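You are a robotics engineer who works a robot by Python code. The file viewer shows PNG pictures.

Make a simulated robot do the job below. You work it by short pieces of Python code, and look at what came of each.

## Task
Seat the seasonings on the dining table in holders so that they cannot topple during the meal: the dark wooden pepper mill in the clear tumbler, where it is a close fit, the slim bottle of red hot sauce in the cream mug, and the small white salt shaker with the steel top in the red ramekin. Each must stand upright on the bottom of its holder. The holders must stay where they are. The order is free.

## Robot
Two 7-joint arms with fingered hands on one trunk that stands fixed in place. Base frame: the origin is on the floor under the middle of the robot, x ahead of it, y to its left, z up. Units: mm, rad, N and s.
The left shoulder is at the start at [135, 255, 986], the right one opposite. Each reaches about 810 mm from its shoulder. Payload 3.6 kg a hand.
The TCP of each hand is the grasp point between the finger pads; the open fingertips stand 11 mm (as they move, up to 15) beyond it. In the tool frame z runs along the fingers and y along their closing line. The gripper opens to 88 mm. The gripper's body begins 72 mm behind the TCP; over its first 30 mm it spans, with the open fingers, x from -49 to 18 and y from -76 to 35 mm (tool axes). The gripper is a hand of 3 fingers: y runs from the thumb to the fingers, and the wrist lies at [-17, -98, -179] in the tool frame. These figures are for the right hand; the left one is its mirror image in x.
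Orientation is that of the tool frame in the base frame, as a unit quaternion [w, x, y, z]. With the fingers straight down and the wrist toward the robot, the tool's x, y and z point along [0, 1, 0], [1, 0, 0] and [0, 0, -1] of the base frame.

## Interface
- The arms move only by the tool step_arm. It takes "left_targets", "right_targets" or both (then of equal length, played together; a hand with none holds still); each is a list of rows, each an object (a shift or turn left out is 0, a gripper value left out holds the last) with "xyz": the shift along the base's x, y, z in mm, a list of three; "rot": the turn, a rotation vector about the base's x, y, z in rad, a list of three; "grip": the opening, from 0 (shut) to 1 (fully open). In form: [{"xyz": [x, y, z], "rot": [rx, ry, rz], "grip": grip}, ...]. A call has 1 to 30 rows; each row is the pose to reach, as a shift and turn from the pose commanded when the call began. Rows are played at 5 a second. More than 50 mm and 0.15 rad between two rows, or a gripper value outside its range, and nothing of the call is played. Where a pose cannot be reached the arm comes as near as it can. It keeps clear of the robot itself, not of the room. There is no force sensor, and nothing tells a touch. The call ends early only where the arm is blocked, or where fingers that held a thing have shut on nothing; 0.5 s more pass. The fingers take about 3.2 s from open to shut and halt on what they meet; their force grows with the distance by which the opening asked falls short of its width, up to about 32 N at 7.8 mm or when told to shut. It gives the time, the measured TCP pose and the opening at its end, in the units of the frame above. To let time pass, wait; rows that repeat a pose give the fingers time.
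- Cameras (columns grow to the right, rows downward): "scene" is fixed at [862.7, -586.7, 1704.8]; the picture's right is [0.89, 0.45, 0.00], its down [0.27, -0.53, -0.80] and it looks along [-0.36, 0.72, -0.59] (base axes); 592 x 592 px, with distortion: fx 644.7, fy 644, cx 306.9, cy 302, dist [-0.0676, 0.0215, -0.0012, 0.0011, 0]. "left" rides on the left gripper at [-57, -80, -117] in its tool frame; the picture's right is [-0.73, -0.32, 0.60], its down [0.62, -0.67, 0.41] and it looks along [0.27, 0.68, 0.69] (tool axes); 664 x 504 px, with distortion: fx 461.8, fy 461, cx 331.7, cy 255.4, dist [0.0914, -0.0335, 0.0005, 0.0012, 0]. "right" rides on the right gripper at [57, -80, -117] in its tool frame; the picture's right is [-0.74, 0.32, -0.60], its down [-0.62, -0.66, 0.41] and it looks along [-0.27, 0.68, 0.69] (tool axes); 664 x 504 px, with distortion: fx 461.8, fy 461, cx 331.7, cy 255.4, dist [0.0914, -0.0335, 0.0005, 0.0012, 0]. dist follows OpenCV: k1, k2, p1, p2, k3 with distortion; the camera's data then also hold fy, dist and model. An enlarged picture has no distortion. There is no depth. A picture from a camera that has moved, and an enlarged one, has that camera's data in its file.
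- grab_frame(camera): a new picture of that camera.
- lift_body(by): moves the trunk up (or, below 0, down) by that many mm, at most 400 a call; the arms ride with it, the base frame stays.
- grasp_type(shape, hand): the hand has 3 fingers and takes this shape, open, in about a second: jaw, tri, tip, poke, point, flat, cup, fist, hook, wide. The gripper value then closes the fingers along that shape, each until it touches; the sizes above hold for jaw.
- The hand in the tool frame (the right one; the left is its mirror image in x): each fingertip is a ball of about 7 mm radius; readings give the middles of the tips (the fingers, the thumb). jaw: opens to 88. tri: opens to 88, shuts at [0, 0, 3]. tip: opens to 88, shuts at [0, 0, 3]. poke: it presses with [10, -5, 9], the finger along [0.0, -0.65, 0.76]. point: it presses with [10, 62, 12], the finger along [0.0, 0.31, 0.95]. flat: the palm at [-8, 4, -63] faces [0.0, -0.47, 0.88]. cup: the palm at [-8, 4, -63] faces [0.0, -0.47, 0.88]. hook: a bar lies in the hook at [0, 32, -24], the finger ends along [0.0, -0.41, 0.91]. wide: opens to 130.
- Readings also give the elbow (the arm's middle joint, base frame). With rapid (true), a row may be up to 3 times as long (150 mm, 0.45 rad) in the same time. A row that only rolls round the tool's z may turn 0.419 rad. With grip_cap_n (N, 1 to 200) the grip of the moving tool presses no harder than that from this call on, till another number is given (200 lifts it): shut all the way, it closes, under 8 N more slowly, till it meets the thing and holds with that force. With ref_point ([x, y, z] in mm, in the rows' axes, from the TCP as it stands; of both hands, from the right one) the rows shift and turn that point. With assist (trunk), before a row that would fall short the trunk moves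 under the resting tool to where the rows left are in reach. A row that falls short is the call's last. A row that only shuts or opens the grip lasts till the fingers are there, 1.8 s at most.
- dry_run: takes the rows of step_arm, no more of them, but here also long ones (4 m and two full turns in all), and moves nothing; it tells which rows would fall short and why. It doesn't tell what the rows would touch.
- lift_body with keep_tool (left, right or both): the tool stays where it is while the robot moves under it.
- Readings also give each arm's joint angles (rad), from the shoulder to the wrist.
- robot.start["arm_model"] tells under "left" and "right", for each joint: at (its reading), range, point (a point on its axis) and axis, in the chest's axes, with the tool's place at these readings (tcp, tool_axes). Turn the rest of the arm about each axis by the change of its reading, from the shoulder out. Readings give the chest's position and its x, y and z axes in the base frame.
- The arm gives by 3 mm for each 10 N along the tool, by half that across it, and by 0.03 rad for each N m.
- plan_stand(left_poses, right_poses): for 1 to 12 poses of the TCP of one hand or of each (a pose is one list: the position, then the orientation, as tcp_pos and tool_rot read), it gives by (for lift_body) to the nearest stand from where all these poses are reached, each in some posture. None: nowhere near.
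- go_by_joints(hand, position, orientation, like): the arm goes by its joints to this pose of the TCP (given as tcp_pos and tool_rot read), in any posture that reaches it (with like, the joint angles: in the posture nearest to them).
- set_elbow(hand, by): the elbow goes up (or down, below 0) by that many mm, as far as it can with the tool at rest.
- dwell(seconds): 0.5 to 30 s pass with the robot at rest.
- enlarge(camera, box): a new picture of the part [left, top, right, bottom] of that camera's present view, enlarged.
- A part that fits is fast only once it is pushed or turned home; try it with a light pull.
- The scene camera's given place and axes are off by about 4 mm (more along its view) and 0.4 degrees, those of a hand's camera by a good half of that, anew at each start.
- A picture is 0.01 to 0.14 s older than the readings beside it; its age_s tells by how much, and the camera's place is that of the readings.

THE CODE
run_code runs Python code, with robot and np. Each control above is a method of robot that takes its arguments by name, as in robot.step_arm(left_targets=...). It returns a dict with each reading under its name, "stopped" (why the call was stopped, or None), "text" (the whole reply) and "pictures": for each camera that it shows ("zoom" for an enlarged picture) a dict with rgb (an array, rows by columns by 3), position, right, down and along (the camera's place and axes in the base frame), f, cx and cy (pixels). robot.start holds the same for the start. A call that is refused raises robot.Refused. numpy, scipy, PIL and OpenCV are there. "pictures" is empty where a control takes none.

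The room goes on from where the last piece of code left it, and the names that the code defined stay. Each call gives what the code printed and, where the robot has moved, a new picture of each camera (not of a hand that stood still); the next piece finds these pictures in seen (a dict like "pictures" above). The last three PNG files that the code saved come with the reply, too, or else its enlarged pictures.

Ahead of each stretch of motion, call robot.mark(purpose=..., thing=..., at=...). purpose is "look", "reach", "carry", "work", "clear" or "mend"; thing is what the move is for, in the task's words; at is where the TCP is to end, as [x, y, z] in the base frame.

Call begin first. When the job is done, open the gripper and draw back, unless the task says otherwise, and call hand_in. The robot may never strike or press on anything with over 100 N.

Request:
begin()

```text
The code runs in /workdir/runs/start0.
clock: 0.0
left_tcp_pos: [310.2, 480.2, 1066.2]
left_tool_rot: [0.0, 0.707, 0.707, -0.001]
left_finger_gap: 87.6
left_shape: jaw
left_fingertips: [[-10.2, 51.2, 3.1], [10.0, 50.4, 3.0], [0.2, -50.9, 1.4]]
left_joint angles: [-0.906, 1.381, 2.391, 2.046, 1.887, -2.016, 0.377]
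left_elbow: [90.1, 564.1, 991.6]
right_tcp_pos: [413.3, 20.5, 1090.6]
right_tool_rot: [0.001, 0.707, 0.707, -0.001]
right_finger_gap: 87.9
right_shape: jaw
right_fingertips: [[10.2, 51.9, 3.5], [-9.9, 51.1, 2.3], [0.0, -51.1, 1.4]]
right_joint angles: [2.473, 0.099, -1.124, 1.785, 1.616, -2.014, 1.686]
right_elbow: [387.4, -260.2, 1173.4]
trunk travel left (down, up): [-133.0, 624.0]
chest position: [120.0, 0.1, 991.0]
chest axes: [[0.9527, -0.0004, -0.3038], [0.0, 1.0, -0.0015], [0.3038, 0.0014, 0.9527]]
at 0 s; pictures: scene, right, left
```

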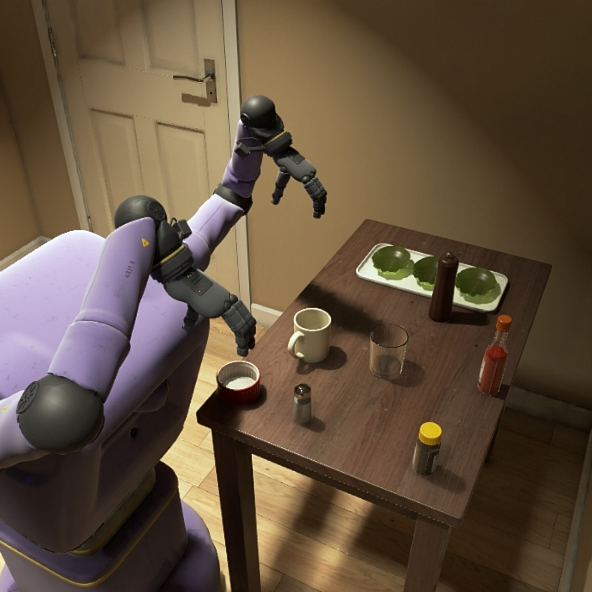

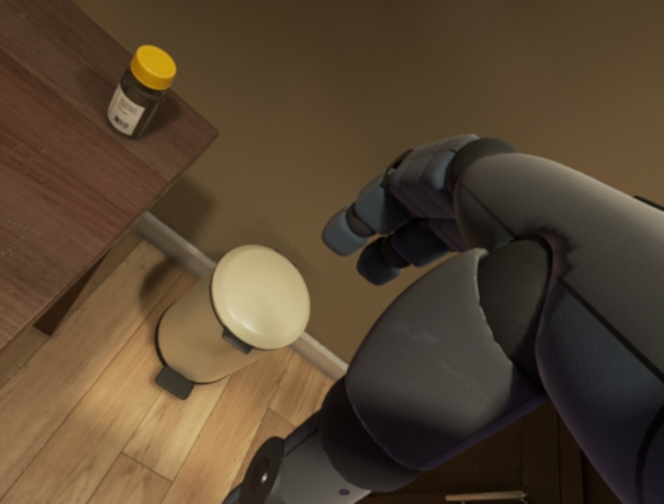

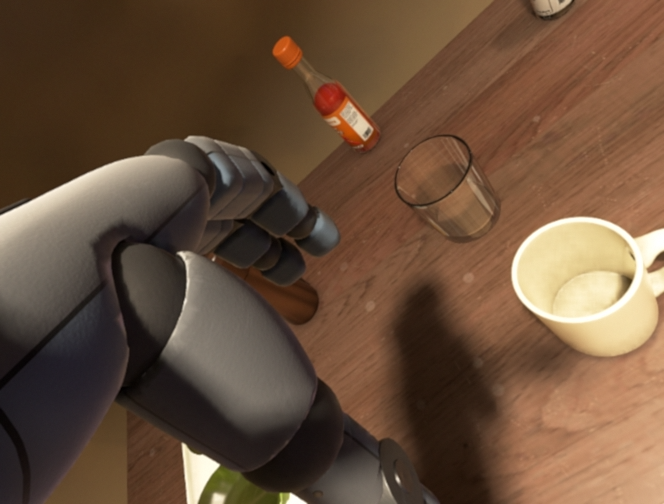

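```python
import json
print({k:(v if k not in('pictures',) else None) for k,v in robot.start.items()})
for c,p in robot.start['pictures'].items():
    print(c,{k:v for k,v in p.items() if k!='rgb'})
from PIL import Image
z1=robot.enlarge(camera='scene',box=[200,290,350,440])
z2=robot.enlarge(camera='scene',box=[350,240,530,420])
z3=robot.enlarge(camera='scene',box=[180,190,580,590])
print({k:v for k,v in z1['pictures']['zoom'].items() if k!='rgb'}, z1['pictures']['zoom']['rgb'].shape)
```

```text
{'stopped': None, 'text': 'clock: 0.0\nleft_tcp_pos: [310.2, 480.2, 1066.2]\nleft_tool_rot: [0.0, 0.707, 0.707, -0.001]\nleft_finger_gap: 87.6\nleft_shape: jaw\nleft_fingertips: [[-10.2, 51.2, 3.1], [10.0, 50.4, 3.0], [0.2, -50.9, 1.4]]\nleft_joint angles: [-0.906, 1.381, 2.391, 2.046, 1.887, -2.016, 0.377]\nleft_elbow: [90.1, 564.1, 991.6]\nright_tcp_pos: [413.3, 20.5, 1090.6]\nright_tool_rot: [0.001, 0.707, 0.707, -0.001]\nright_finger_gap: 87.9\nright_shape: jaw\nright_fingertips: [[10.2, 51.9, 3.5], [-9.9, 51.1, 2.3], [0.0, -51.1, 1.4]]\nright_joint angles: [2.473, 0.099, -1.124, 1.785, 1.616, -2.014, 1.686]\nright_elbow: [387.4, -260.2, 1173.4]\ntrunk travel left (down, up): [-133.0, 624.0]\nchest position: [120.0, 0.1, 991.0]\nchest axes: [[0.9527, -0.0004, -0.3038], [0.0, 1.0, -0.0015], [0.3038, 0.0014, 0.9527]]', 'clock': 0.0, 'left_tcp_pos': [310.2, 480.2, 1066.2], 'left_tool_rot': [0.0, 0.707, 0.707, -0.001], 'left_finger_gap': 87.6, 'left_shape': 'jaw', 'left_fingertips': [[-10.2, 51.2, 3.1], [10.0, 50.4, 3.0], [0.2, -50.9, 1.4]], 'left_joint angles': [-0.906, 1.381, 2.391, 2.046, 1.887, -2.016, 0.377], 'left_elbow': [90.1, 564.1, 991.6], 'right_tcp_pos': [413.3, 20.5, 1090.6], 'right_tool_rot': [0.001, 0.707, 0.707, -0.001], 'right_finger_gap': 87.9, 'right_shape':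 'jaw', 'right_fingertips': [[10.2, 51.9, 3.5], [-9.9, 51.1, 2.3], [0.0, -51.1, 1.4]], 'right_joint angles': [2.473, 0.099, -1.124, 1.785, 1.616, -2.014, 1.686], 'right_elbow': [387.4, -260.2, 1173.4], 'trunk travel left (down, up)': [-133.0, 624.0], 'chest position': [120.0, 0.1, 991.0], 'chest axes': [[0.9527, -0.0004, -0.3038], [0.0, 1.0, -0.0015], [0.3038, 0.0014, 0.9527]], 'pictures': None, 'arm_model': {'left': {'at': [-0.90495, 1.38021, 2.39075, 2.04518, 1.88635, -2.01586, 0.37734], 'range': [[-1.15192, 2.96706], [-0.40143, 2.56563], [-2.56563, 2.56563], [0.03491, 2.51327], [-2.86234, 2.86234], [-2.00713, 2.00713], [-3.00197, 3.00197]], 'point': [[16.2, 185.1, 0.4], [16.2, 253.2, 0.5], [2.2, 345.1, -10.4], [-28.3, 563.3, -6.9], [-19.0, 559.6, 89.2], [6.8, 494.1, 272.0], [51.8, 494.2, 240.3]], 'axis': [[0.0004, -1.0, -0.0014], [0.6205, 0.0014, -0.7842], [0.1491, -0.982, 0.1162], [0.9862, 0.1391, -0.0895], [-0.1318, 0.3347, -0.9331], [-0.2111, -0.9292, -0.3034], [-0.8174, -0.0024, 0.576]], 'slides': [False, False, False, False, False, False, False], 'tcp': [154.7, 477.8, 131.5], 'tool_axes': [[-0.0012, 1.0, 0.0024], [0.952, 0.0004, 0.3062], [0.3062, 0.0027, -0.952]]}, 'right': {'at': [2.47348, 0.09879, -1.12347, 1.78495, 1.61687, -2.01341, 1.68529], 'range': [[-1.15192, 2.96706], [-0.40143, 2.56563], [-2.56563, 2.56563], [0.03491, 2.51327], [-2.86234, 2.86234], [-2.00713, 2.00713], [-3.00197, 3.00197]], 'point': [[16.3, -188.0, -0.1], [16.4, -256.1, -0.2], [73.8, -265.4, 73.1], [199.5, -260.9, 254.0], [177.5, -175.5, 293.5], [97.2, 0.2, 325.6], [142.2, 0.3, 293.9]], 'axis': [[0.0004, -1.0, -0.0014], [0.7872, 0.0012, -0.6168], [0.6138, -0.0995, 0.7832], [-0.7358, -0.4315, 0.5219], [-0.4099, 0.8973, 0.1639], [0.5724, 0.1131, 0.8122], [0.8173, 0.0013, -0.5762]], 'slides':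 [False, False, False, False, False, False, False], 'tcp': [245.1, 17.2, 185.2], 'tool_axes': [[-0.0004, 1.0, 0.0017], [0.952, -0.0002, 0.306], [0.306, 0.0017, -0.952]]}}}
scene {'position': array([ 862.7, -586.7, 1704.8]), 'right': array([0.8946, 0.4469, 0.    ]), 'down': array([ 0.2659, -0.5322, -0.8037]), 'along': array([-0.3592,  0.719 , -0.595 ]), 'f': 644.7, 'cx': 306.9, 'cy': 302.0, 'fy': 644.0, 'dist': array([-0.0676,  0.0215, -0.0012,  0.0011,  0.    ]), 'model': 'radial', 'age_s': 0.116}
right {'position': array([ 333.9,   78.2, 1207.6]), 'right': array([ 0.3185, -0.7342,  0.5997]), 'down': array([-0.6649, -0.6239, -0.4106]), 'along': array([ 0.6756, -0.268 , -0.6868]), 'f': 461.8, 'cx': 331.7, 'cy': 255.4, 'fy': 461.0, 'dist': array([ 0.0914, -0.0335,  0.0005,  0.0012,  0.    ]), 'model': 'radial', 'age_s': 0.133}
left {'position': array([ 232. ,  423.7, 1182.7]), 'right': array([-0.3191, -0.7352, -0.598 ]), 'down': array([-0.6652,  0.6233, -0.4113]), 'along': array([ 0.675 ,  0.2666, -0.6879]), 'f': 461.8, 'cx': 331.7, 'cy': 255.4, 'fy': 461.0, 'dist': array([ 0.0914, -0.0335,  0.0005,  0.0012,  0.    ]), 'model': 'radial', 'age_s': 0.126}
{'position': array([ 862.7, -586.7, 1704.8]), 'right': array([0.8946, 0.4469, 0.    ]), 'down': array([ 0.2659, -0.5322, -0.8037]), 'along': array([-0.3592,  0.719 , -0.595 ]), 'f': 2527.7, 'cx': 422.0, 'cy': 47.0, 'age_s': 0.116} (592, 592, 3)
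at 0 s; pictures: 002_zoom.png, 003_zoom.png, 004_zoom.png
```

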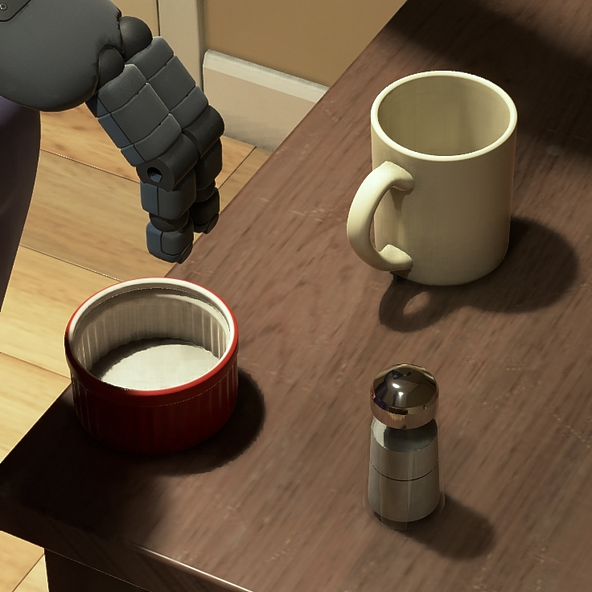

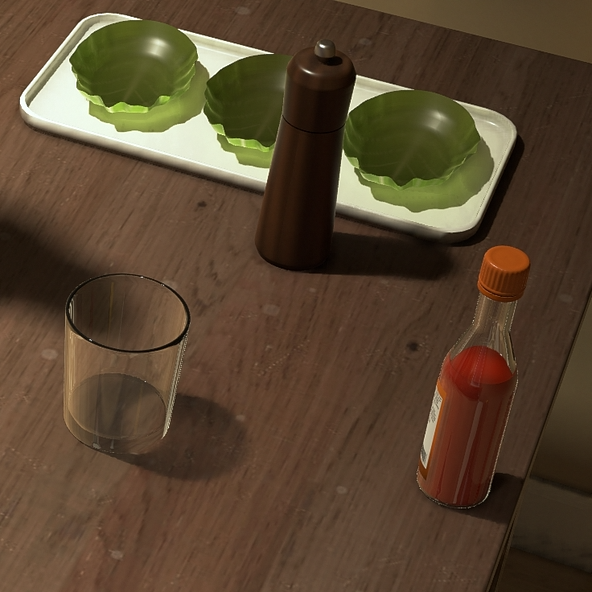

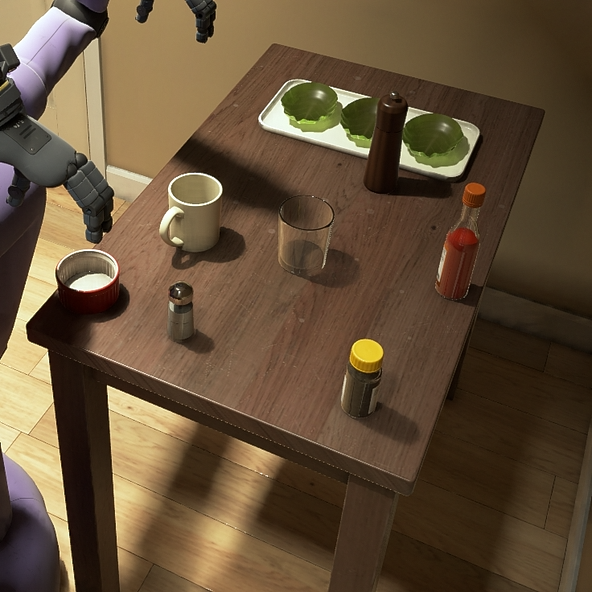

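```python
import cv2
from scipy.spatial.transform import Rotation as Rot
from scipy.optimize import least_squares
def KD(p):
    K=np.array([[p['f'],0,p['cx']],[0,p.get('fy',p['f']),p['cy']],[0,0,1.]])
    D=np.array(p.get('dist',np.zeros(5)),float)
    return K,D
def RM(p):
    M=np.array([p['right'],p['down'],p['along']],float)
    U,_,Vt=np.linalg.svd(M); return U@Vt
def ray(p,u,v):
    K,D=KD(p)
    x=cv2.undistortPointsIter(np.array([[[u,v]]],float),K,D,None,None,(3,50,1e-9))[0,0]
    d=RM(p).T@np.array([x[0],x[1],1]); return np.array(p['position'],float),d/np.linalg.norm(d)
def proj(p,X):
    K,D=KD(p); X=np.atleast_2d(np.array(X,float))
    Xc=(X-p['position'])@RM(p).T
    return cv2.projectPoints(Xc.reshape(-1,1,3),np.zeros(3),np.zeros(3),K,D)[0].reshape(-1,2)
def atz(p,u,v,z):
    o,d=ray(p,u,v); return o+d*(z-o[2])/d[2]
def tri(*obs):
    A=np.zeros((3,3));b=np.zeros(3);rs=[]
    for p,u,v in obs:
        o,d=ray(p,u,v);M=np.eye(3)-np.outer(d,d);A+=M;b+=M@o;rs.append((o,M))
    X=np.linalg.solve(A,b); return X,[round(float(np.linalg.norm(M@(X-o))),1) for o,M in rs]
Z={}
def zoom(name,cam,box):
    Z[name]=robot.enlarge(camera=cam,box=box)['pictures']['zoom']; return Z[name]
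S0=robot.start['pictures']
zoom('s_tum','scene',[339,301,439,401]);zoom('s_mug','scene',[260,286,360,386]);zoom('s_ram','scene',[190,333,290,433])
```

```text
at 0 s; pictures: 005_zoom.png, 006_zoom.png, 007_zoom.png
```

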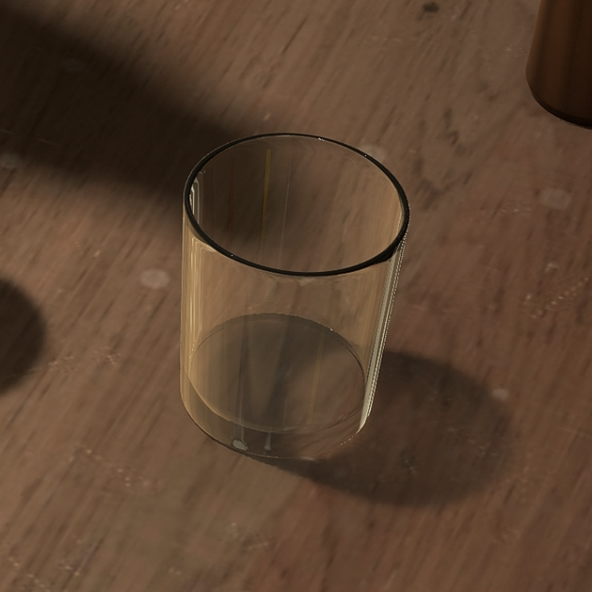

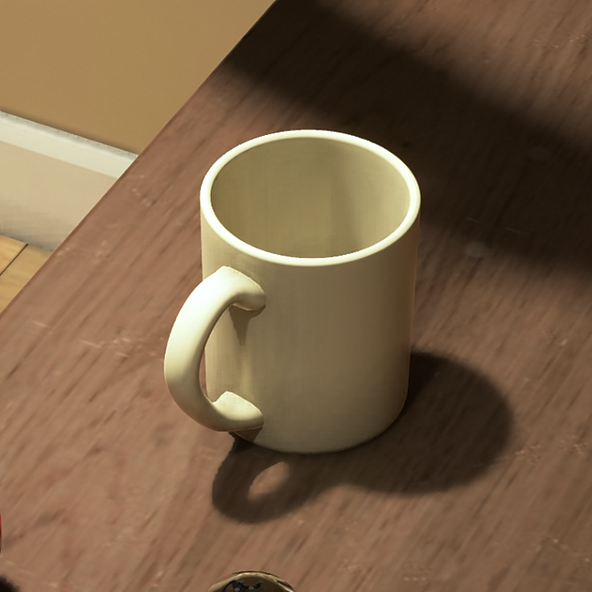

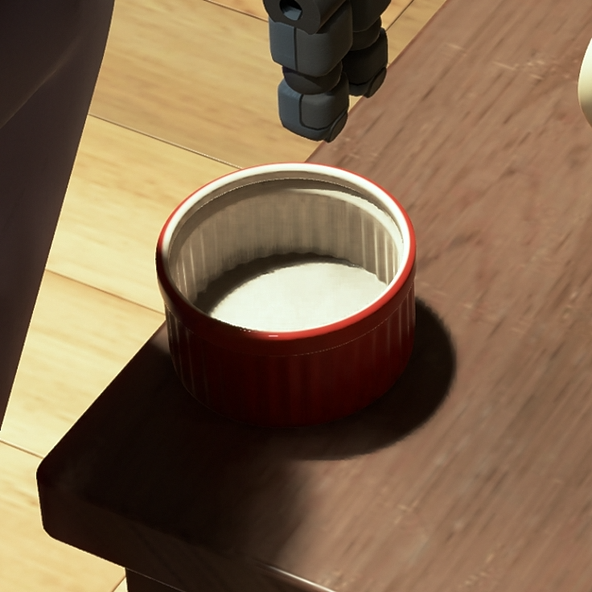

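```python
zoom('s_mill','scene',[394,238,494,338]);zoom('s_bot','scene',[445,305,545,405]);zoom('s_salt','scene',[253,353,353,453])
```

```text
at 0 s; pictures: 008_zoom.png, 009_zoom.png, 010_zoom.png
```

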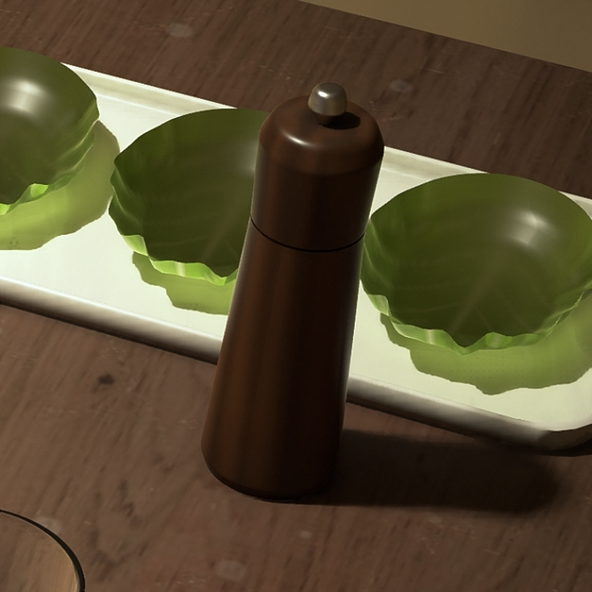

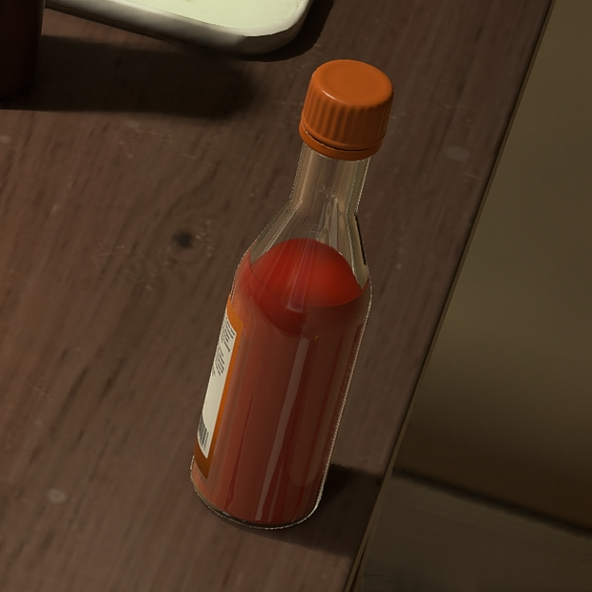

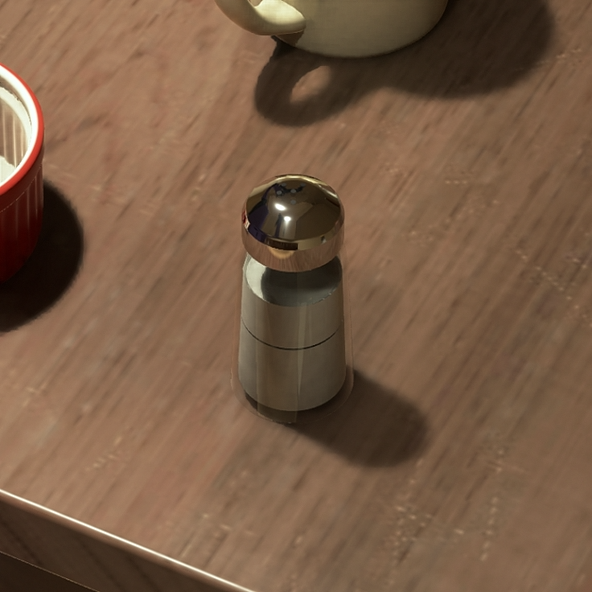

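```python
zoom('l_tum','left',[378,118,518,258]);zoom('l_mug','left',[494,200,664,370]);zoom('l_bot','left',[256,25,396,165])
```

```text
at 0 s; pictures: 011_zoom.png, 012_zoom.png, 013_zoom.png
```

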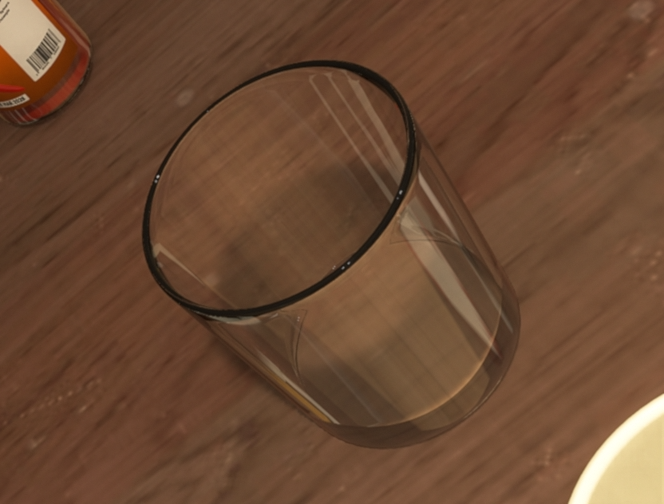

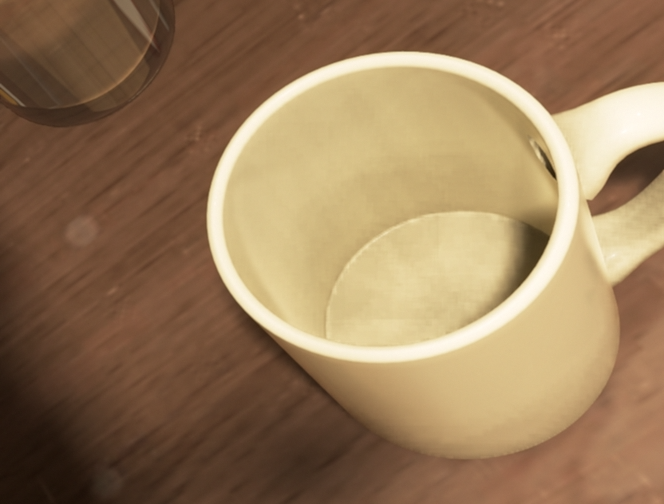

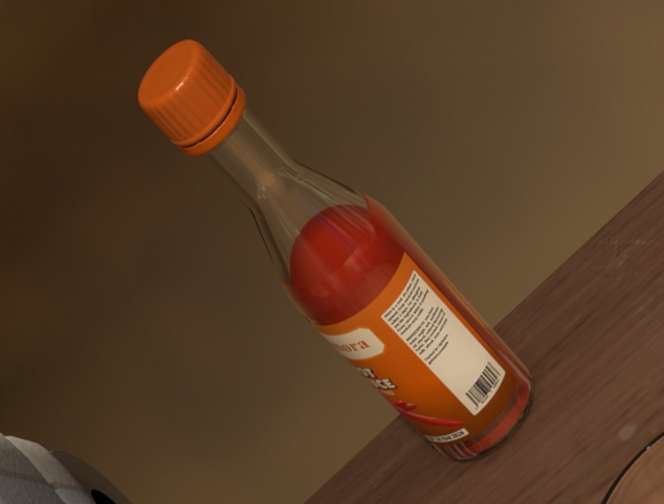

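```python
def circ_res(p,pts,c,r):
    out=[]
    for u,v in pts:
        X=atz(p,u,v,c[2]); out.append(np.hypot(*(X[:2]-c[:2]))-r)
    return out
def fitc(obs,x0):
    f=lambda x:np.concatenate([circ_res(p,pts,x[:3],x[3]) for p,pts in obs])
    s=least_squares(f,x0); return s.x.round(1),np.abs(s.fun).max().round(1)
def fitz(p,pts,z):
    X=np.array([atz(p,u,v,z) for u,v in pts]); c=X.mean(0)
    s=least_squares(lambda x:np.hypot(X[:,0]-x[0],X[:,1]-x[1])-x[2],[c[0],c[1],30]); return s.x.round(1),np.abs(s.fun).max().round(1)
tum_s=[(183,203),(290,132),(410,210),(304,277),(210,152),(380,161),(211,249),(385,258)]
tum_l=[(142,232),(326,60),(417,150),(235,318),(207,107),(398,88),(350,268),(165,291)]
mug_s=[(200,197),(311,129),(421,197),(310,266),(230,150),(390,150),(228,243),(392,243)]
mug_l=[(207,220),(405,51),(581,193),(380,363),(290,80),(540,100),(250,317),(520,316)]
print('tum',fitc([(Z['s_tum'],tum_s),(Z['l_tum'],tum_l)],[550,350,850,35]))
print('mug',fitc([(Z['s_mug'],mug_s),(Z['l_mug'],mug_l)],[400,350,850,35]))
print('cap',tri((Z['s_bot'],351,83),(Z['l_bot'],166,70)))
zoom('r_jar','right',[90,30,230,170]);zoom('s_jar','scene',[385,415,505,535]);zoom('l_mill','left',[205,225,345,365])
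```

```text
tum (array([555.7, 418.8, 851.9,  40.2]), np.float64(4.4))
mug (array([390.9, 391.7, 855.7,  40. ]), np.float64(3.6))
cap (array([769.66687669, 457.30321935, 946.03891778]), [3.8, 3.8])
at 0 s; pictures: 014_zoom.png, 015_zoom.png, 016_zoom.png
```

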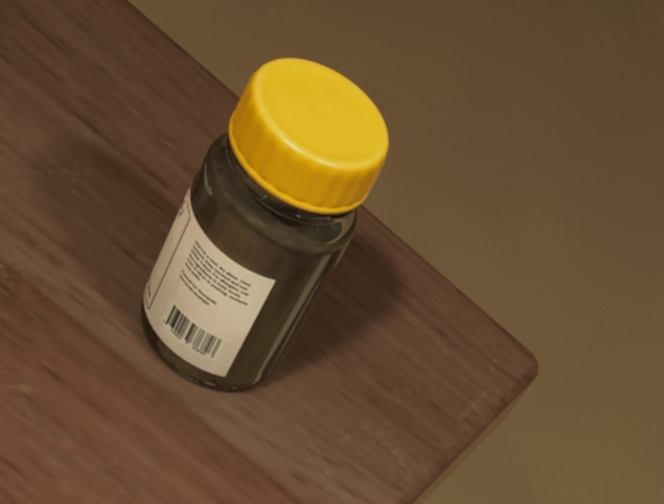

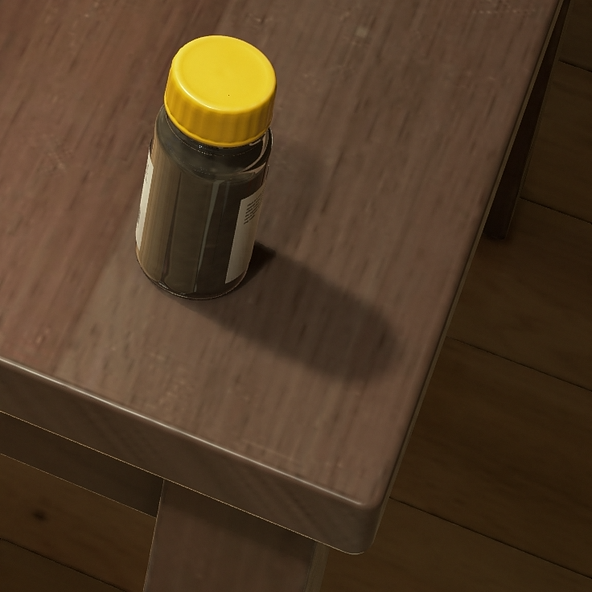

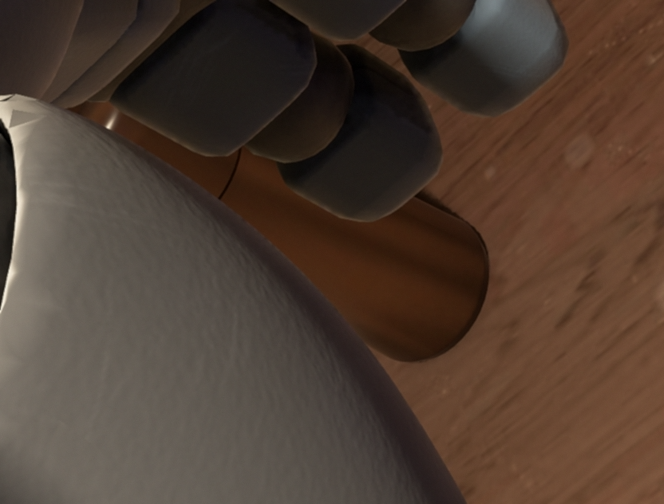

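```python
print('spot',tri((Z['s_tum'],154,278),(Z['l_mug'],80,232)))
print('jar',tri((Z['s_jar'],223,73),(Z['r_jar'],320,113)))
print('corner',tri((Z['s_jar'],377,503),(Z['r_jar'],536,370)))
tumb_s=[(183,400),(200,428),(230,449),(275,460),(320,457),(350,440)]
tumb_l=[(519,330),(500,385),(460,423),(390,448),(345,441)]
mugb_s=[(405,400),(385,430),(350,447),(305,453),(265,447)]
mugb_l=[(618,345),(595,402),(545,443),(470,459),(410,450)]
millb_s=[(202,450),(212,476),(240,495),(275,502),(310,497),(330,484)]
millb_l=[(489,265),(480,310),(455,347),(415,362),(475,232)]
botb_s=[(191,480),(203,505),(230,523),(262,529),(295,524),(316,508)]
botb_l=[(533,388),(523,420),(500,445),(468,461),(445,455)]
for z in (745,750,755,760,765):
    print(z,'tum',fitz(Z['s_tum'],tumb_s,z),fitz(Z['l_tum'],tumb_l,z))
    print(z,'mug',fitz(Z['s_mug'],mugb_s,z),fitz(Z['l_mug'],mugb_l,z))
    print(z,'mill',fitz(Z['s_mill'],millb_s,z),fitz(Z['l_mill'],millb_l,z))
    print(z,'bot',fitz(Z['s_bot'],botb_s,z),fitz(Z['l_bot'],botb_l,z))
for z in (845,850,855,860):
    print(z,fitz(Z['s_tum'],tum_s,z),fitz(Z['l_tum'],tum_l,z))
    print(z,fitz(Z['s_mug'],mug_s,z),fitz(Z['l_mug'],mug_l,z))
```

```text
spot (array([490.02657283, 459.82252946, 762.11623867]), [4.2, 4.2])
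jar (array([715.15214303, 195.64264093, 864.66679691]), [3.9, 3.9])
corner (array([807.15993961, 121.48304691, 759.70630786]), [2.6, 2.6])
745 tum (array([547.9, 431.6,  34.7]), np.float64(0.5)) (array([571.2, 421.6,  35.7]), np.float64(0.3))
745 mug (array([377.9, 409.5,  38.1]), np.float64(0.3)) (array([401.2, 392.9,  38.7]), np.float64(0.2))
745 mill (array([598.1, 666.2,  27.4]), np.float64(0.3)) (array([623.8, 663. ,  27.8]), np.float64(0.5))
745 bot (array([765.9, 470.6,  22.7]), np.float64(0.4)) (array([798.1, 461.8,  23.3]), np.float64(0.3))
750 tum (array([549.6, 426.3,  34.6]), np.float64(0.5)) (array([567.3, 421.7,  35.3]), np.float64(0.3))
750 mug (array([380.5, 404.3,  37.9]), np.float64(0.3)) (array([399.2, 393.2,  38.3]), np.float64(0.2))
750 mill (array([599.5, 659.7,  27.3]), np.float64(0.3)) (array([619.3, 660.2,  27.5]), np.float64(0.5))
750 bot (array([766.4, 465.1,  22.6]), np.float64(0.4)) (array([791.6, 461.4,  23. ]), np.float64(0.3))
755 tum (array([551.2, 421. ,  34.4]), np.float64(0.5)) (array([563.4, 421.7,  34.9]), np.float64(0.3))
755 mug (array([383. , 399.1,  37.7]), np.float64(0.3)) (array([397.3, 393.6,  37.8]), np.float64(0.2))
755 mill (array([600.8, 653.1,  27.1]), np.float64(0.3)) (array([614.8, 657.5,  27.2]), np.float64(0.5))
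755 bot (array([766.9, 459.6,  22.5]), np.float64(0.4)) (array([785.2, 461. ,  22.7]), np.float64(0.3))
760 tum (array([552.9, 415.7,  34.2]), np.float64(0.5)) (array([559.6, 421.7,  34.5]), np.float64(0.3))
760 mug (array([385.5, 393.9,  37.5]), np.float64(0.3)) (array([395.4, 393.9,  37.4]), np.float64(0.2))
760 mill (array([602.2, 646.6,  27. ]), np.float64(0.3)) (array([610.4, 654.8,  26.9]), np.float64(0.5))
760 bot (array([767.4, 454.1,  22.4]), np.float64(0.4)) (array([778.7, 460.5,  22.5]), np.float64(0.3))
765 tum (array([554.5, 410.4,  34. ]), np.float64(0.5)) (array([555.7, 421.7,  34.1]), np.float64(0.3))
765 mug (array([388. , 388.7,  37.3]), np.float64(0.3)) (array([393.4, 394.3,  36.9]), np.float64(0.2))
765 mill (array([603.6, 640.1,  26.8]), np.float64(0.3)) (array([605.9, 652. ,  26.5]), np.float64(0.5))
765 bot (array([767.9, 448.6,  22.3]), np.float64(0.4)) (array([772.2, 460.1,  22.2]), np.float64(0.3))
845 (array([550.8, 423.9,  40.6]), np.float64(0.5)) (array([565.6, 421.4,  40.8]), np.float64(0.7))
845 (array([382.3, 401.8,  40.6]), np.float64(0.3)) (array([399.1, 393.1,  41.3]), np.float64(0.7))
850 (array([552.6, 418. ,  40.4]), np.float64(0.5)) (array([560.7, 421.5,  40.2]), np.float64(0.7))
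850 (array([385.1, 396. ,  40.3]), np.float64(0.3)) (array([396.7, 393.5,  40.7]), np.float64(0.7))
855 (array([554.4, 412.1,  40.1]), np.float64(0.4)) (array([555.8, 421.5,  39.6]), np.float64(0.6))
855 (array([387.8, 390.3,  40.1]), np.float64(0.3)) (array([394.2, 394. ,  40.1]), np.float64(0.7))
860 (array([556.2, 406.2,  39.9]), np.float64(0.4)) (array([550.8, 421.5,  39. ]), np.float64(0.6))
860 (array([390.6, 384.5,  39.9]), np.float64(0.3)) (array([391.7, 394.4,  39.5]), np.float64(0.7))
at 0 s; pictures: none, as the robot has not moved
```

```python
# bundle adjustment: camera errors in each camera's own axes
OBS=[]   # (kind, camname, pic, feature, pts, viewid)
def oc(cam,pic,feat,pts,view=0): OBS.append(('c',cam,pic,feat,np.array(pts,float),view))
def op(cam,pic,feat,u,v,view=0): OBS.append(('p',cam,pic,feat,np.array([[u,v]],float),view))
P0=dict(tz=760,tumx=556,tumy=420,tumz=852,tumr=40,tumrb=34.5,mugx=391,mugy=393,mugz=855,mugr=40,mugrb=37.5,
 millx=606,milly=652,millrb=27,botx=772,boty=458,botrb=22.5,botz=946,spx=490,spy=460,jx=715,jy=195,jz=865,jrb=22,cx=807,cy=121)
FE=dict(tum=('tumx','tumy','tumz','tumr'),tumb=('tumx','tumy','tz','tumrb'),mug=('mugx','mugy','mugz','mugr'),mugb=('mugx','mugy','tz','mugrb'),
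 millb=('millx','milly','tz','millrb'),botb=('botx','boty','tz','botrb'),cap=('botx','boty','botz'),spot=('spx','spy','tz'),jar=('jx','jy','jz'),jarb=('jx','jy','tz','jrb'),corner=('cx','cy','tz'))
DZ=dict(tumb=1,mugb=1,millb=1,botb=1.5,jarb=1.5,corner=-1)
oc('scene',Z['s_tum'],'tum',tum_s);oc('left',Z['l_tum'],'tum',tum_l);oc('scene',Z['s_mug'],'mug',mug_s);oc('left',Z['l_mug'],'mug',mug_l)
oc('scene',Z['s_tum'],'tumb',tumb_s);oc('left',Z['l_tum'],'tumb',tumb_l);oc('scene',Z['s_mug'],'mugb',mugb_s);oc('left',Z['l_mug'],'mugb',mugb_l)
oc('scene',Z['s_mill'],'millb',millb_s);oc('left',Z['l_mill'],'millb',millb_l);oc('scene',Z['s_bot'],'botb',botb_s);oc('left',Z['l_bot'],'botb',botb_l)
op('scene',Z['s_bot'],'cap',351,83);op('left',Z['l_bot'],'cap',166,70)
op('scene',Z['s_tum'],'spot',154,278);op('left',Z['l_mug'],'spot',80,232)
op('scene',Z['s_jar'],'jar',223,73);op('right',Z['r_jar'],'jar',320,113)
oc('scene',Z['s_jar'],'jarb',[(138,260),(155,286),(195,299),(225,293),(245,275)]);oc('right',Z['r_jar'],'jarb',[(143,325),(160,360),(190,383),(225,391),(255,385)])
def corr(p,e):
    q=dict(p);M=RM(p)
    M2=Rot.from_rotvec(e[3:6]).as_matrix().T@M
    q['position']=np.array(p['position'])+M.T@e[:3];q['right'],q['down'],q['along']=M2
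    return q
CE={c:np.zeros(6) for c in('scene','left','right')};VE={}
def BA(verbose=True):
    global P0,CE,VE
    keys=list(P0);cams=list(CE)
    views=sorted({(o[1],o[5]) for o in OBS if o[1]!='scene'})
    pre=[]
    for k,cam,pic,feat,pts,view in OBS:
        K,D=KD(pic);x=cv2.undistortPointsIter(pts.reshape(-1,1,2),K,D,None,None,(3,50,1e-9)).reshape(-1,2)
        d=np.c_[x,np.ones(len(x))];pre.append((d/np.linalg.norm(d,axis=1)[:,None],RM(pic),np.array(pic['position'],float)))
    sig={'scene':np.array([3,3,5,.005,.005,.005]),'left':np.array([1.7,1.7,2.8,.003,.003,.003]),'right':np.array([1.7,1.7,2.8,.003,.003,.003])}
    sv=np.array([.4,.4,.4,.0012,.0012,.0012])
    def unpack(x):
        n=len(keys);P=dict(zip(keys,x[:n]));ce={c:x[n+6*i:n+6*i+6]*sig[c] for i,c in enumerate(cams)}
        ve={v:x[n+18+6*i:n+24+6*i]*sv for i,v in enumerate(views)};return P,ce,ve
    def res(x,split=False):
        P,ce,ve=unpack(x);out=[]
        for (k,cam,pic,feat,pts,view),(d,M,o) in zip(OBS,pre):
            e=ce[cam]+ve.get((cam,view),0)
            dd=d@(Rot.from_rotvec(e[3:]).as_matrix().T@M);oo=o+M.T@e[:3]
            f=FE[feat];c=np.array([P[f[0]],P[f[1]],P[f[2]]+DZ.get(feat,0)])
            if k=='c':
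                X=oo+dd*((c[2]-oo[2])/dd[:,2])[:,None]
                out.append((np.hypot(X[:,0]-c[0],X[:,1]-c[1])-P[f[3]])/0.7)
            else:
                w=c-oo;out.append((w-dd[0]*(w@dd[0]))/0.6)
        if split:return out
        return np.concatenate(out+[x[len(keys):]])
    x0=np.r_[[P0[k] for k in keys],np.zeros(18+6*len(views))]
    s=least_squares(res,x0);P0,CE,VE=unpack(s.x)
    sd=np.sqrt(np.diag(np.linalg.pinv(s.jac.T@s.jac)))
    if verbose:
        print(', '.join(f'{k} {P0[k]:.1f}±{sd[i]:.1f}' for i,k in enumerate(keys)))
        for c in CE:print(c,CE[c][:3].round(1),np.degrees(CE[c][3:]).round(2))
        print([(o[1],o[3],o[5],round(float(np.abs(r).max()),1)) for o,r in zip(OBS,res(s.x,True)) if np.abs(r).max()>1.5])
BA()
def C(p,cam,view=None): return corr(p,CE[cam]+VE.get((cam,view),0))
def axis_rz(p,u,v,xy):
    o,d=ray(p,u,v);h=d[:2];t=((np.array(xy)-o[:2])@h)/(h@h);X=o+d*t
    return round(float(np.linalg.norm(X[:2]-xy)),1),round(float(X[2]),1)
p=C(Z['s_mill'],'scene');xy=(P0['millx'],P0['milly'])
print('mill',[axis_rz(p,u,v,xy) for u,v in [(329,88),(326,116),(259,140),(384,152),(251,215),(364,232),(202,445),(337,462)]])
p=C(Z['s_bot'],'scene');xy=(P0['botx'],P0['boty'])
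print('bot',[axis_rz(p,u,v,xy) for u,v in [(351,83),(309,82),(393,95),(301,122),(385,135),(301,150),(368,162),(291,205),(357,215),(237,265),(372,295),(191,475),(322,495)]])
p=C(Z['s_salt'],'scene')
saltb_s=[(232,385),(245,406),(268,419),(292,423),(320,418),(343,402),(353,380)]
r=fitz(p,saltb_s,P0['tz']+1);print('salt',r);xy=r[0][:2]
print([axis_rz(p,u,v,xy) for u,v in [(293,190),(241,215),(345,215),(242,238),(344,238),(232,378),(353,378)]])
p=C(Z['s_ram'],'scene')
ram_s=[(157,256),(290,162),(416,245),(280,341),(195,190),(380,186),(190,313),(380,310)]
ramb_s=[(178,375),(215,411),(280,427),(340,418),(385,392),(409,355)]
print(fitz(p,ramb_s,P0['tz']+1),[fitz(p,ram_s,z) for z in(800,805,810,815)])
```

```text
tz 763.3±2.9, tumx 556.8±2.3, tumy 420.3±1.9, tumz 853.7±2.6, tumr 40.0±0.2, tumrb 35.4±0.3, mugx 392.3±2.0, mugy 393.4±1.8, mugz 856.8±2.6, mugr 40.0±0.2, mugrb 36.4±0.4, millx 605.7±2.6, milly 650.6±2.7, millrb 26.8±0.4, botx 771.2±2.8, boty 458.4±2.2, botrb 22.1±0.4, botz 948.1±2.4, spx 492.1±2.3, spy 461.1±2.0, jx 718.2±2.5, jy 197.0±1.7, jz 865.6±2.6, jrb 20.4±0.6, cx -18934.3±0.0, cy 15075.9±0.0
scene [1.5 0.2 3.3] [ 0.08  0.15 -0.5 ]
left [-0.3  0.4 -0.5] [ 0.07  0.16 -0.02]
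right [0.7 0.5 0.4] [-0.06  0.04  0.01]
[('scene', 'tumb', 0, 1.5)]
mill [(0.5, 942.7), (0.1, 930.3), (23.3, 915.6), (23.6, 918.4), (22.0, 881.1), (21.5, 881.1), (27.3, 767.3), (26.7, 769.8)]
bot [(0.1, 947.9), (13.1, 944.6), (13.6, 947.1), (12.7, 927.8), (14.2, 930.5), (10.6, 916.4), (11.1, 917.9), (9.7, 892.8), (11.8, 895.2), (22.5, 862.2), (22.8, 863.5), (21.8, 762.9), (23.4, 769.6)]
salt (array([462.7, 208.7,  20.4]), np.float64(0.1))
[(0.1, 850.8), (16.9, 839.9), (16.8, 840.1), (16.6, 829.5), (16.6, 829.7), (20.2, 764.4), (20.4, 764.7)]
(array([313.4, 214.3,  41.9]), np.float64(0.2)) [(array([308.6, 222. ,  45.2]), np.float64(1.0)), (array([311.6, 217.6,  44.9]), np.float64(1.0)), (array([314.7, 213.1,  44.7]), np.float64(1.0)), (array([317.8, 208.6,  44.4]), np.float64(0.9))]
at 0 s; pictures: none, as the robot has not moved
```

```python
for k in('cx','cy'):P0.pop(k,None)
def q2R(q): return Rot.from_quat([q[1],q[2],q[3],q[0]])
def R2q(R):
    x,y,z,w=R.as_quat();return [float(w),float(x),float(y),float(z)]
RD=Rot.from_matrix(np.array([[0,1,0],[1,0,0],[0,0,-1.]]).T)
def Ryaw(deg): return Rot.from_euler('z',deg,degrees=True)*RD
CMD={h:(np.array(robot.start[h+'_tcp_pos']),q2R(robot.start[h+'_tool_rot'])) for h in('left','right')}
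def rows_for(h,poses):
    p0,R0=CMD[h];out=[]
    for t in poses:
        r={'xyz':[float(a) for a in np.array(t[0])-p0],'rot':[float(a) for a in (t[1]*R0.inv()).as_rotvec()]}
        if len(t)>2 and t[2] is not None:r['grip']=float(t[2])
        out.append(r)
    return out
for yaw in(-40,-20,0,20):
    R=Ryaw(yaw)
    ps=[([771,458,1000],R),([771,458,938],R),([771,458,1060],R),([392,393,1060],R),([392,393,945],R),([392,393,1000],R),([606,651,1000],R),([606,651,905],R),([606,651,1020],R),([557,420,1020],R),([557,420,915],R)]
    print(yaw,robot.dry_run(left_targets=rows_for('left',ps))['text'])
for yaw in(0,30,60,90):
    R=Ryaw(yaw)
    ps=[([463,209,900],R),([463,209,835],R),([463,209,905],R),([314,214,905],R),([314,214,840],R)]
    print('R',yaw,robot.dry_run(right_targets=rows_for('right',ps))['text'])
```

```text
-40 left hand would fall short: row 1, 2, 3, 4, 7, 8, 9, 10 (row 1: joint 2 at its end (1 is at the shoulder); short by 66.0 mm and 0.105 rad; another posture of the arm reaches the last pose; with assist the robot looks for a place from which the rows are in reach)
left fingertips at the last pose, as now bent (base frame): [[589.0, 379.0, 913.0], [602.0, 395.0, 913.0], [517.0, 452.0, 915.0]]
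-20 left hand would fall short: row 1, 2, 3, 4, 7, 8, 9 (row 1: joint 2 at its end (1 is at the shoulder); short by 37.0 mm and 0.035 rad; another posture of the arm reaches the last pose; with assist the robot looks for a place from which the rows are in reach)
left fingertips at the last pose, as now bent (base frame): [[601.0, 393.0, 913.0], [608.0, 412.0, 913.0], [508.0, 437.0, 915.0]]
0 left hand would fall short: row 1, 2, 3 (row 1: joint 2 at its end (1 is at the shoulder); short by 16.0 mm and 0.0 rad; another posture of the arm reaches the last pose; with assist the robot looks for a place from which the rows are in reach)
left fingertips at the last pose, as now bent (base frame): [[607.0, 410.0, 913.0], [607.0, 430.0, 913.0], [505.0, 420.0, 915.0]]
20 left hand would fall short: row 1, 3 (row 1: joint 2 at its end (1 is at the shoulder); short by 8.0 mm and 0.0 rad; another posture of the arm reaches the last pose; with assist the robot looks for a place from which the rows are in reach)
left fingertips at the last pose, as now bent (base frame): [[608.0, 428.0, 913.0], [601.0, 447.0, 913.0], [508.0, 402.0, 915.0]]
R 0 right hand would fall short: row 1, 2, 3, 4, 5 (row 1: joint 2 at its end (1 is at the shoulder); short by 9.0 mm and 0.0 rad; no clear posture reaches the last pose from here; it does with the tool turned by [0.367, 0.367, 0.0] rad about the base axes; with assist the robot looks for a place from which the rows are in reach)
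right fingertips at the last pose, as now bent (base frame): [[364.0, 223.0, 838.0], [364.0, 203.0, 838.0], [262.0, 213.0, 840.0]]
R 30 right hand would fall short: row 5 (row 5: joint 2 at its end (1 is at the shoulder); short by 49.0 mm and 0.0 rad; the last pose is in reach with the trunk moved by -100.0 mm; with assist the robot looks for a place from which the rows are in reach)
right fingertips at the last pose, as now bent (base frame): [[352.0, 247.0, 838.0], [362.0, 230.0, 838.0], [268.0, 187.0, 840.0]]
R 60 every row is in reach
right fingertips at the last pose, as now bent (base frame): [[330.0, 262.0, 838.0], [347.0, 252.0, 838.0], [287.0, 169.0, 840.0]]
R 90 every row is in reach
right fingertips at the last pose, as now bent (base frame): [[303.0, 264.0, 838.0], [323.0, 264.0, 838.0], [313.0, 162.0, 840.0]]
at 0 s; pictures: scene
```

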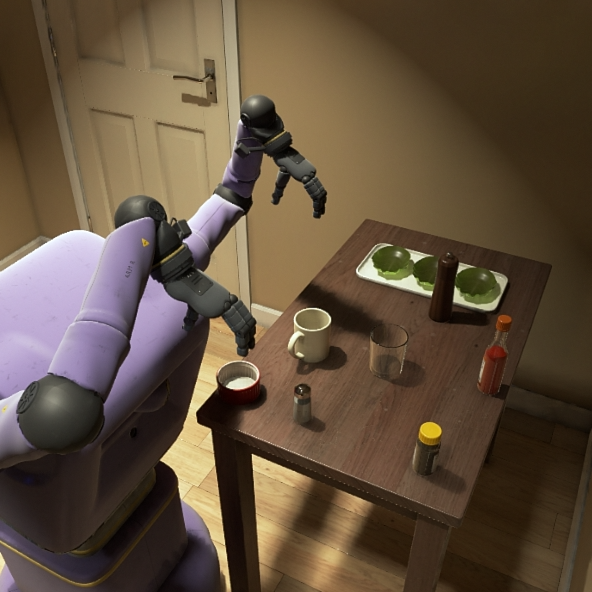

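```python
AM=robot.start['arm_model']
CH=[np.array(robot.start['chest position']),np.array(robot.start['chest axes']).T]
def fk(h,q,ch=None):
    ch=ch or CH;m=AM[h];R=np.eye(3);t=np.zeros(3);pts=[];axs=[]
    for i in range(7):
        a=np.array(m['axis'][i]);a=a/np.linalg.norm(a);p=np.array(m['point'][i])
        pts.append(ch[0]+ch[1]@(R@p+t));axs.append(ch[1]@R@a)
        Ri=cv2.Rodrigues(a*(q[i]-m['at'][i]))[0]
        t=R@(p-Ri@p)+t;R=R@Ri
    return ch[0]+ch[1]@(R@np.array(m['tcp'])+t),ch[1]@R@np.array(m['tool_axes']).T,np.array(pts),np.array(axs)
qL=np.array(robot.start['left_joint angles']);qR=np.array(robot.start['right_joint angles'])
print(fk('left',qL)[0],fk('left',qL)[2].round())
def ik(h,p,R,q0,ch=None,w=1.0):
    rg=np.array(AM[h]['range']);q0=np.clip(q0,rg[:,0]+1e-3,rg[:,1]-1e-3)
    def f(q):
        a,b,_,_=fk(h,q,ch);return np.r_[a-p,300*cv2.Rodrigues(b@R.as_matrix().T)[0].ravel(),w*(q-q0)]
    s=least_squares(f,q0,bounds=(rg[:,0],rg[:,1]),max_nfev=40);return s.x,np.linalg.norm(s.fun[:6])
np.set_printoptions(suppress=True,linewidth=170,precision=3)
for yaw in(20,30,45):
    q=qL.copy();p=CMD['left'][0];y=0
    for t in ([771,458,1000],[771,458,938],[771,458,1060],[392,393,1060],[392,393,945],[606,651,1000],[606,651,905],[557,420,1020],[557,420,915]):
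        for s in np.linspace(0,1,4)[1:]:
            q,e=ik('left',p+(np.array(t)-p)*s,Ryaw(y+(yaw-y)*s),q)
        p=np.array(t);y=yaw
        print(yaw,t,q.round(2),round(e,1),fk('left',q)[2][3].round())
for yaw in(30,45):
    R=Ryaw(yaw)
    ps=[([771,458,1000],R),([771,458,938],R),([771,458,1060],R),([392,393,1060],R),([392,393,945],R),([392,393,1000],R),([606,651,1000],R),([606,651,905],R),([606,651,1020],R),([557,420,1020],R),([557,420,915],R)]
    print(yaw,robot.dry_run(left_targets=rows_for('left',ps))['text'])
    print(robot.plan_stand(left_poses=[list(p)+R2q(R) for p,R in ps])['text'])
```

```text
[ 307.46722953  477.66491876 1068.37738604] [[ 136.  185.  986.]
 [ 136.  253.  986.]
 [ 119.  345.  980.]
 [  91.  563.  992.]
 [ 129.  560. 1081.]
 [ 210.  494. 1247.]
 [ 243.  494. 1203.]]
20 [771, 458, 1000] [-0.92  2.57  1.57  0.54  1.36 -1.29  0.3 ] 6.0 [ 397.  399. 1080.]
20 [771, 458, 938] [-1.    2.48  1.5   0.69  1.39 -1.19  0.4 ] 0.0 [ 392.  421. 1053.]
20 [771, 458, 1060] [-0.83  2.57  1.57  0.55  1.36 -1.34  0.3 ] 24.8 [ 387.  399. 1104.]
20 [392, 393, 1060] [-0.34  1.72  1.66  2.21  1.7  -2.01  1.05] 0.0 [ 178.  558. 1047.]
20 [392, 393, 945] [-0.48  1.45  1.5   2.51  1.5  -1.8   1.09] 0.0 [132. 567. 980.]
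20 [606, 651, 1000] [-0.63  1.99  1.29  0.9   1.54 -1.32  0.05] 0.0 [ 262.  528. 1069.]
20 [606, 651, 905] [-0.7   1.85  1.13  1.11  1.56 -1.09  0.15] 0.0 [ 237.  546. 1035.]
20 [557, 420, 1020] [-0.4   1.93  1.22  1.82  1.45 -1.55  0.88] 0.0 [ 231.  536. 1083.]
20 [557, 420, 915] [-0.43  1.82  0.99  2.01  1.29 -1.35  1.02] 0.0 [ 214.  550. 1049.]
30 [771, 458, 1000] [-0.93  2.57  1.57  0.59  1.25 -1.34  0.52] 8.0 [ 397.  399. 1079.]
30 [771, 458, 938] [-0.99  2.51  1.45  0.7   1.32 -1.23  0.62] 0.0 [ 395.  414. 1057.]
30 [771, 458, 1060] [-0.83  2.57  1.57  0.6   1.25 -1.39  0.51] 26.7 [ 387.  399. 1103.]
30 [392, 393, 1060] [ 0.05  1.77  1.22  2.22  1.7  -2.01  1.23] 0.0 [ 167.  554. 1070.]
30 [392, 393, 945] [-0.09  1.52  1.11  2.51  1.47 -1.91  1.29] 3.0 [151. 566. 989.]
30 [606, 651, 1000] [-0.5   2.    1.05  0.97  1.53 -1.28  0.29] 0.0 [ 255.  526. 1082.]
30 [606, 651, 905] [-0.57  1.87  0.94  1.17  1.48 -1.08  0.42] 0.0 [ 235.  544. 1047.]
30 [557, 420, 1020] [-0.11  2.05  0.82  1.83  1.52 -1.47  1.09] 0.0 [ 219.  521. 1126.]
30 [557, 420, 915] [-0.19  1.94  0.66  2.02  1.31 -1.32  1.26] 0.0 [ 217.  537. 1090.]
45 [771, 458, 1000] [-0.93  2.57  1.57  0.67  1.11 -1.44  0.83] 16.5 [ 398.  399. 1077.]
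45 [771, 458, 938] [-1.03  2.57  1.57  0.67  1.1  -1.38  0.87] 2.2 [ 406.  399. 1050.]
45 [771, 458, 1060] [-0.84  2.57  1.57  0.67  1.12 -1.49  0.8 ] 35.0 [ 388.  399. 1101.]
45 [392, 393, 1060] [ 0.3   1.9   0.89  2.22  1.72 -2.01  1.49] 0.0 [ 155.  541. 1108.]
45 [392, 393, 945] [ 0.15  1.65  0.8   2.51  1.48 -1.98  1.61] 3.4 [ 162.  563. 1027.]
45 [606, 651, 1000] [-0.38  2.06  0.81  1.02  1.49 -1.28  0.62] 0.0 [ 256.  518. 1102.]
45 [606, 651, 905] [-0.45  1.94  0.72  1.21  1.41 -1.11  0.78] 0.0 [ 242.  537. 1067.]
45 [557, 420, 1020] [-0.12  2.13  0.8   1.81  1.5  -1.58  1.35] 0.0 [ 231.  506. 1145.]
45 [557, 420, 915] [-0.22  2.05  0.65  2.    1.32 -1.42  1.55] 0.0 [ 235.  522. 1112.]
30 left hand would fall short: row 1, 3 (row 1: joint 2 at its end (1 is at the shoulder); short by 11.0 mm and 0.017 rad; another posture of the arm reaches the last pose; with assist the robot looks for a place from which the rows are in reach)
left fingertips at the last pose, as now bent (base frame): [[605.0, 437.0, 913.0], [595.0, 454.0, 913.0], [512.0, 394.0, 915.0]]
by: None
45 left hand would fall short: row 1, 2, 3 (row 1: joint 2 at its end (1 is at the shoulder); short by 21.0 mm and 0.035 rad; another posture of the arm reaches the last pose; with assist the robot looks for a place from which the rows are in reach)
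left fingertips at the last pose, as now bent (base frame): [[599.0, 449.0, 913.0], [585.0, 463.0, 913.0], [520.0, 384.0, 915.0]]
by: None
at 0 s; pictures: scene
```

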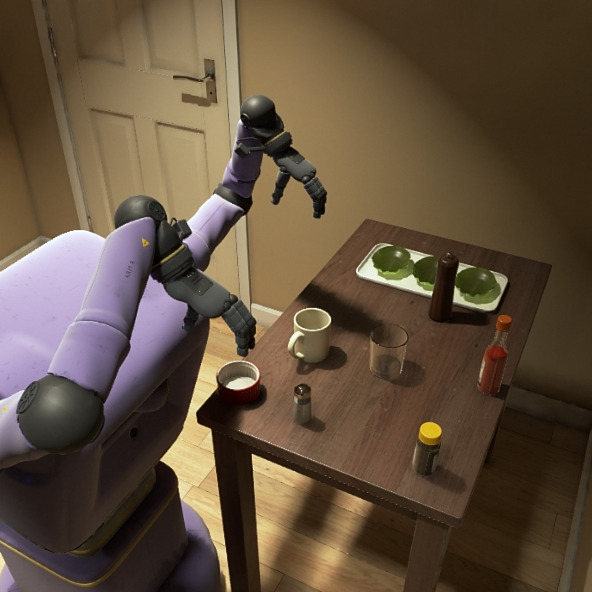

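```python
from scipy.spatial.transform import Slerp
LAST={'r':robot.start}
GR={'left':1.0,'right':1.0}
def polyline(pts,blend):
    pts=[np.array(p,float) for p in pts];out=[pts[0]]
    for i in range(1,len(pts)-1):
        a,b,c=pts[i-1:i+2];la,lc=np.linalg.norm(b-a),np.linalg.norm(c-b)
        bl=blend[i-1] if hasattr(blend,'__len__') else blend
        A=b+(a-b)/la*min(bl,la*(.5 if i>1 else .9));Cc=b+(c-b)/lc*min(bl,lc*(.5 if i<len(pts)-2 else .9))
        out+=[(1-t)**2*A+2*t*(1-t)*b+t*t*Cc for t in np.linspace(0,1,15)]
    out.append(pts[-1]);return np.array(out)
def plan(h,pts,R=None,grip=None,v=38,blend=30,rspan=(0,1),gspan=(0,1),ramp=3,start=None,w=0.11):
    p0,R0=start or CMD[h];R=R0 if R is None else R
    L=polyline([p0]+list(pts),blend);s=np.r_[0,np.cumsum(np.linalg.norm(np.diff(L,axis=0),axis=1))]
    ang=(R*R0.inv()).magnitude()
    n=int(np.ceil(max(s[-1]/v,ang/w/(rspan[1]-rspan[0]),1)))+ramp-1
    vel=np.array([min(1,(i+1)/ramp,(n-i)/ramp) for i in range(n)]);u=np.cumsum(vel)/vel.sum()
    sl=Slerp([0,1],Rot.concatenate([R0,R]));out=[]
    for t in u:
        p=np.array([np.interp(t*s[-1],s,L[:,k]) for k in range(3)])
        tr=np.clip((t-rspan[0])/(rspan[1]-rspan[0]),0,1);tg=np.clip((t-gspan[0])/(gspan[1]-gspan[0]),0,1)
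        out.append((p,sl(tr),None if grip is None else GR[h]+(grip-GR[h])*tg))
    return out
def show(h,r=None):
    r=r or LAST['r'];R=q2R(r[h+'_tool_rot'])
    print('t',r['clock'],'stopped',r['stopped'],'| tcp',r[h+'_tcp_pos'],'cmd',CMD[h][0].round(1),'roterr deg',np.degrees((R*CMD[h][1].inv()).as_rotvec()).round(2))
    print(' gap',r[h+'_finger_gap'],'tips',r[h+'_fingertips'],'q',r[h+'_joint angles'],'chest',r['chest position'])
def go(h,poses,**kw):
    r=robot.step_arm(**{h+'_targets':rows_for(h,poses)},**kw)
    CMD[h]=(np.array(poses[-1][0],float),poses[-1][1])
    for t in poses:
        if len(t)>2 and t[2] is not None:GR[h]=t[2]
    LAST['r']=r;show(h)
    extra=[l for l in r['text'].split('\n') if not l.startswith(('clock','left_','right_','trunk travel','chest'))]
    if extra:print(extra)
    return r
def dry(h,poses): print(robot.dry_run(**{h+'_targets':rows_for(h,poses)})['text'].split('\n')[0])
for yaw in(12,18,24):
    R=Ryaw(yaw)
    dry('left',plan('left',[[690,462,1000]],R)+[([735,460,988],R),([771,458,975],R),([771,458,960],R),([771,458,943],R),([771,458,965],R),([740,453,1010],R),([690,445,1065],R),([560,420,1075],Ryaw(10)),([392,393,1075],Ryaw(0)),([392,393,1010],Ryaw(0)),([392,393,945],Ryaw(0))])
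```

```text
every row is in reach
every row is in reach
every row is in reach
at 0 s; pictures: scene
```

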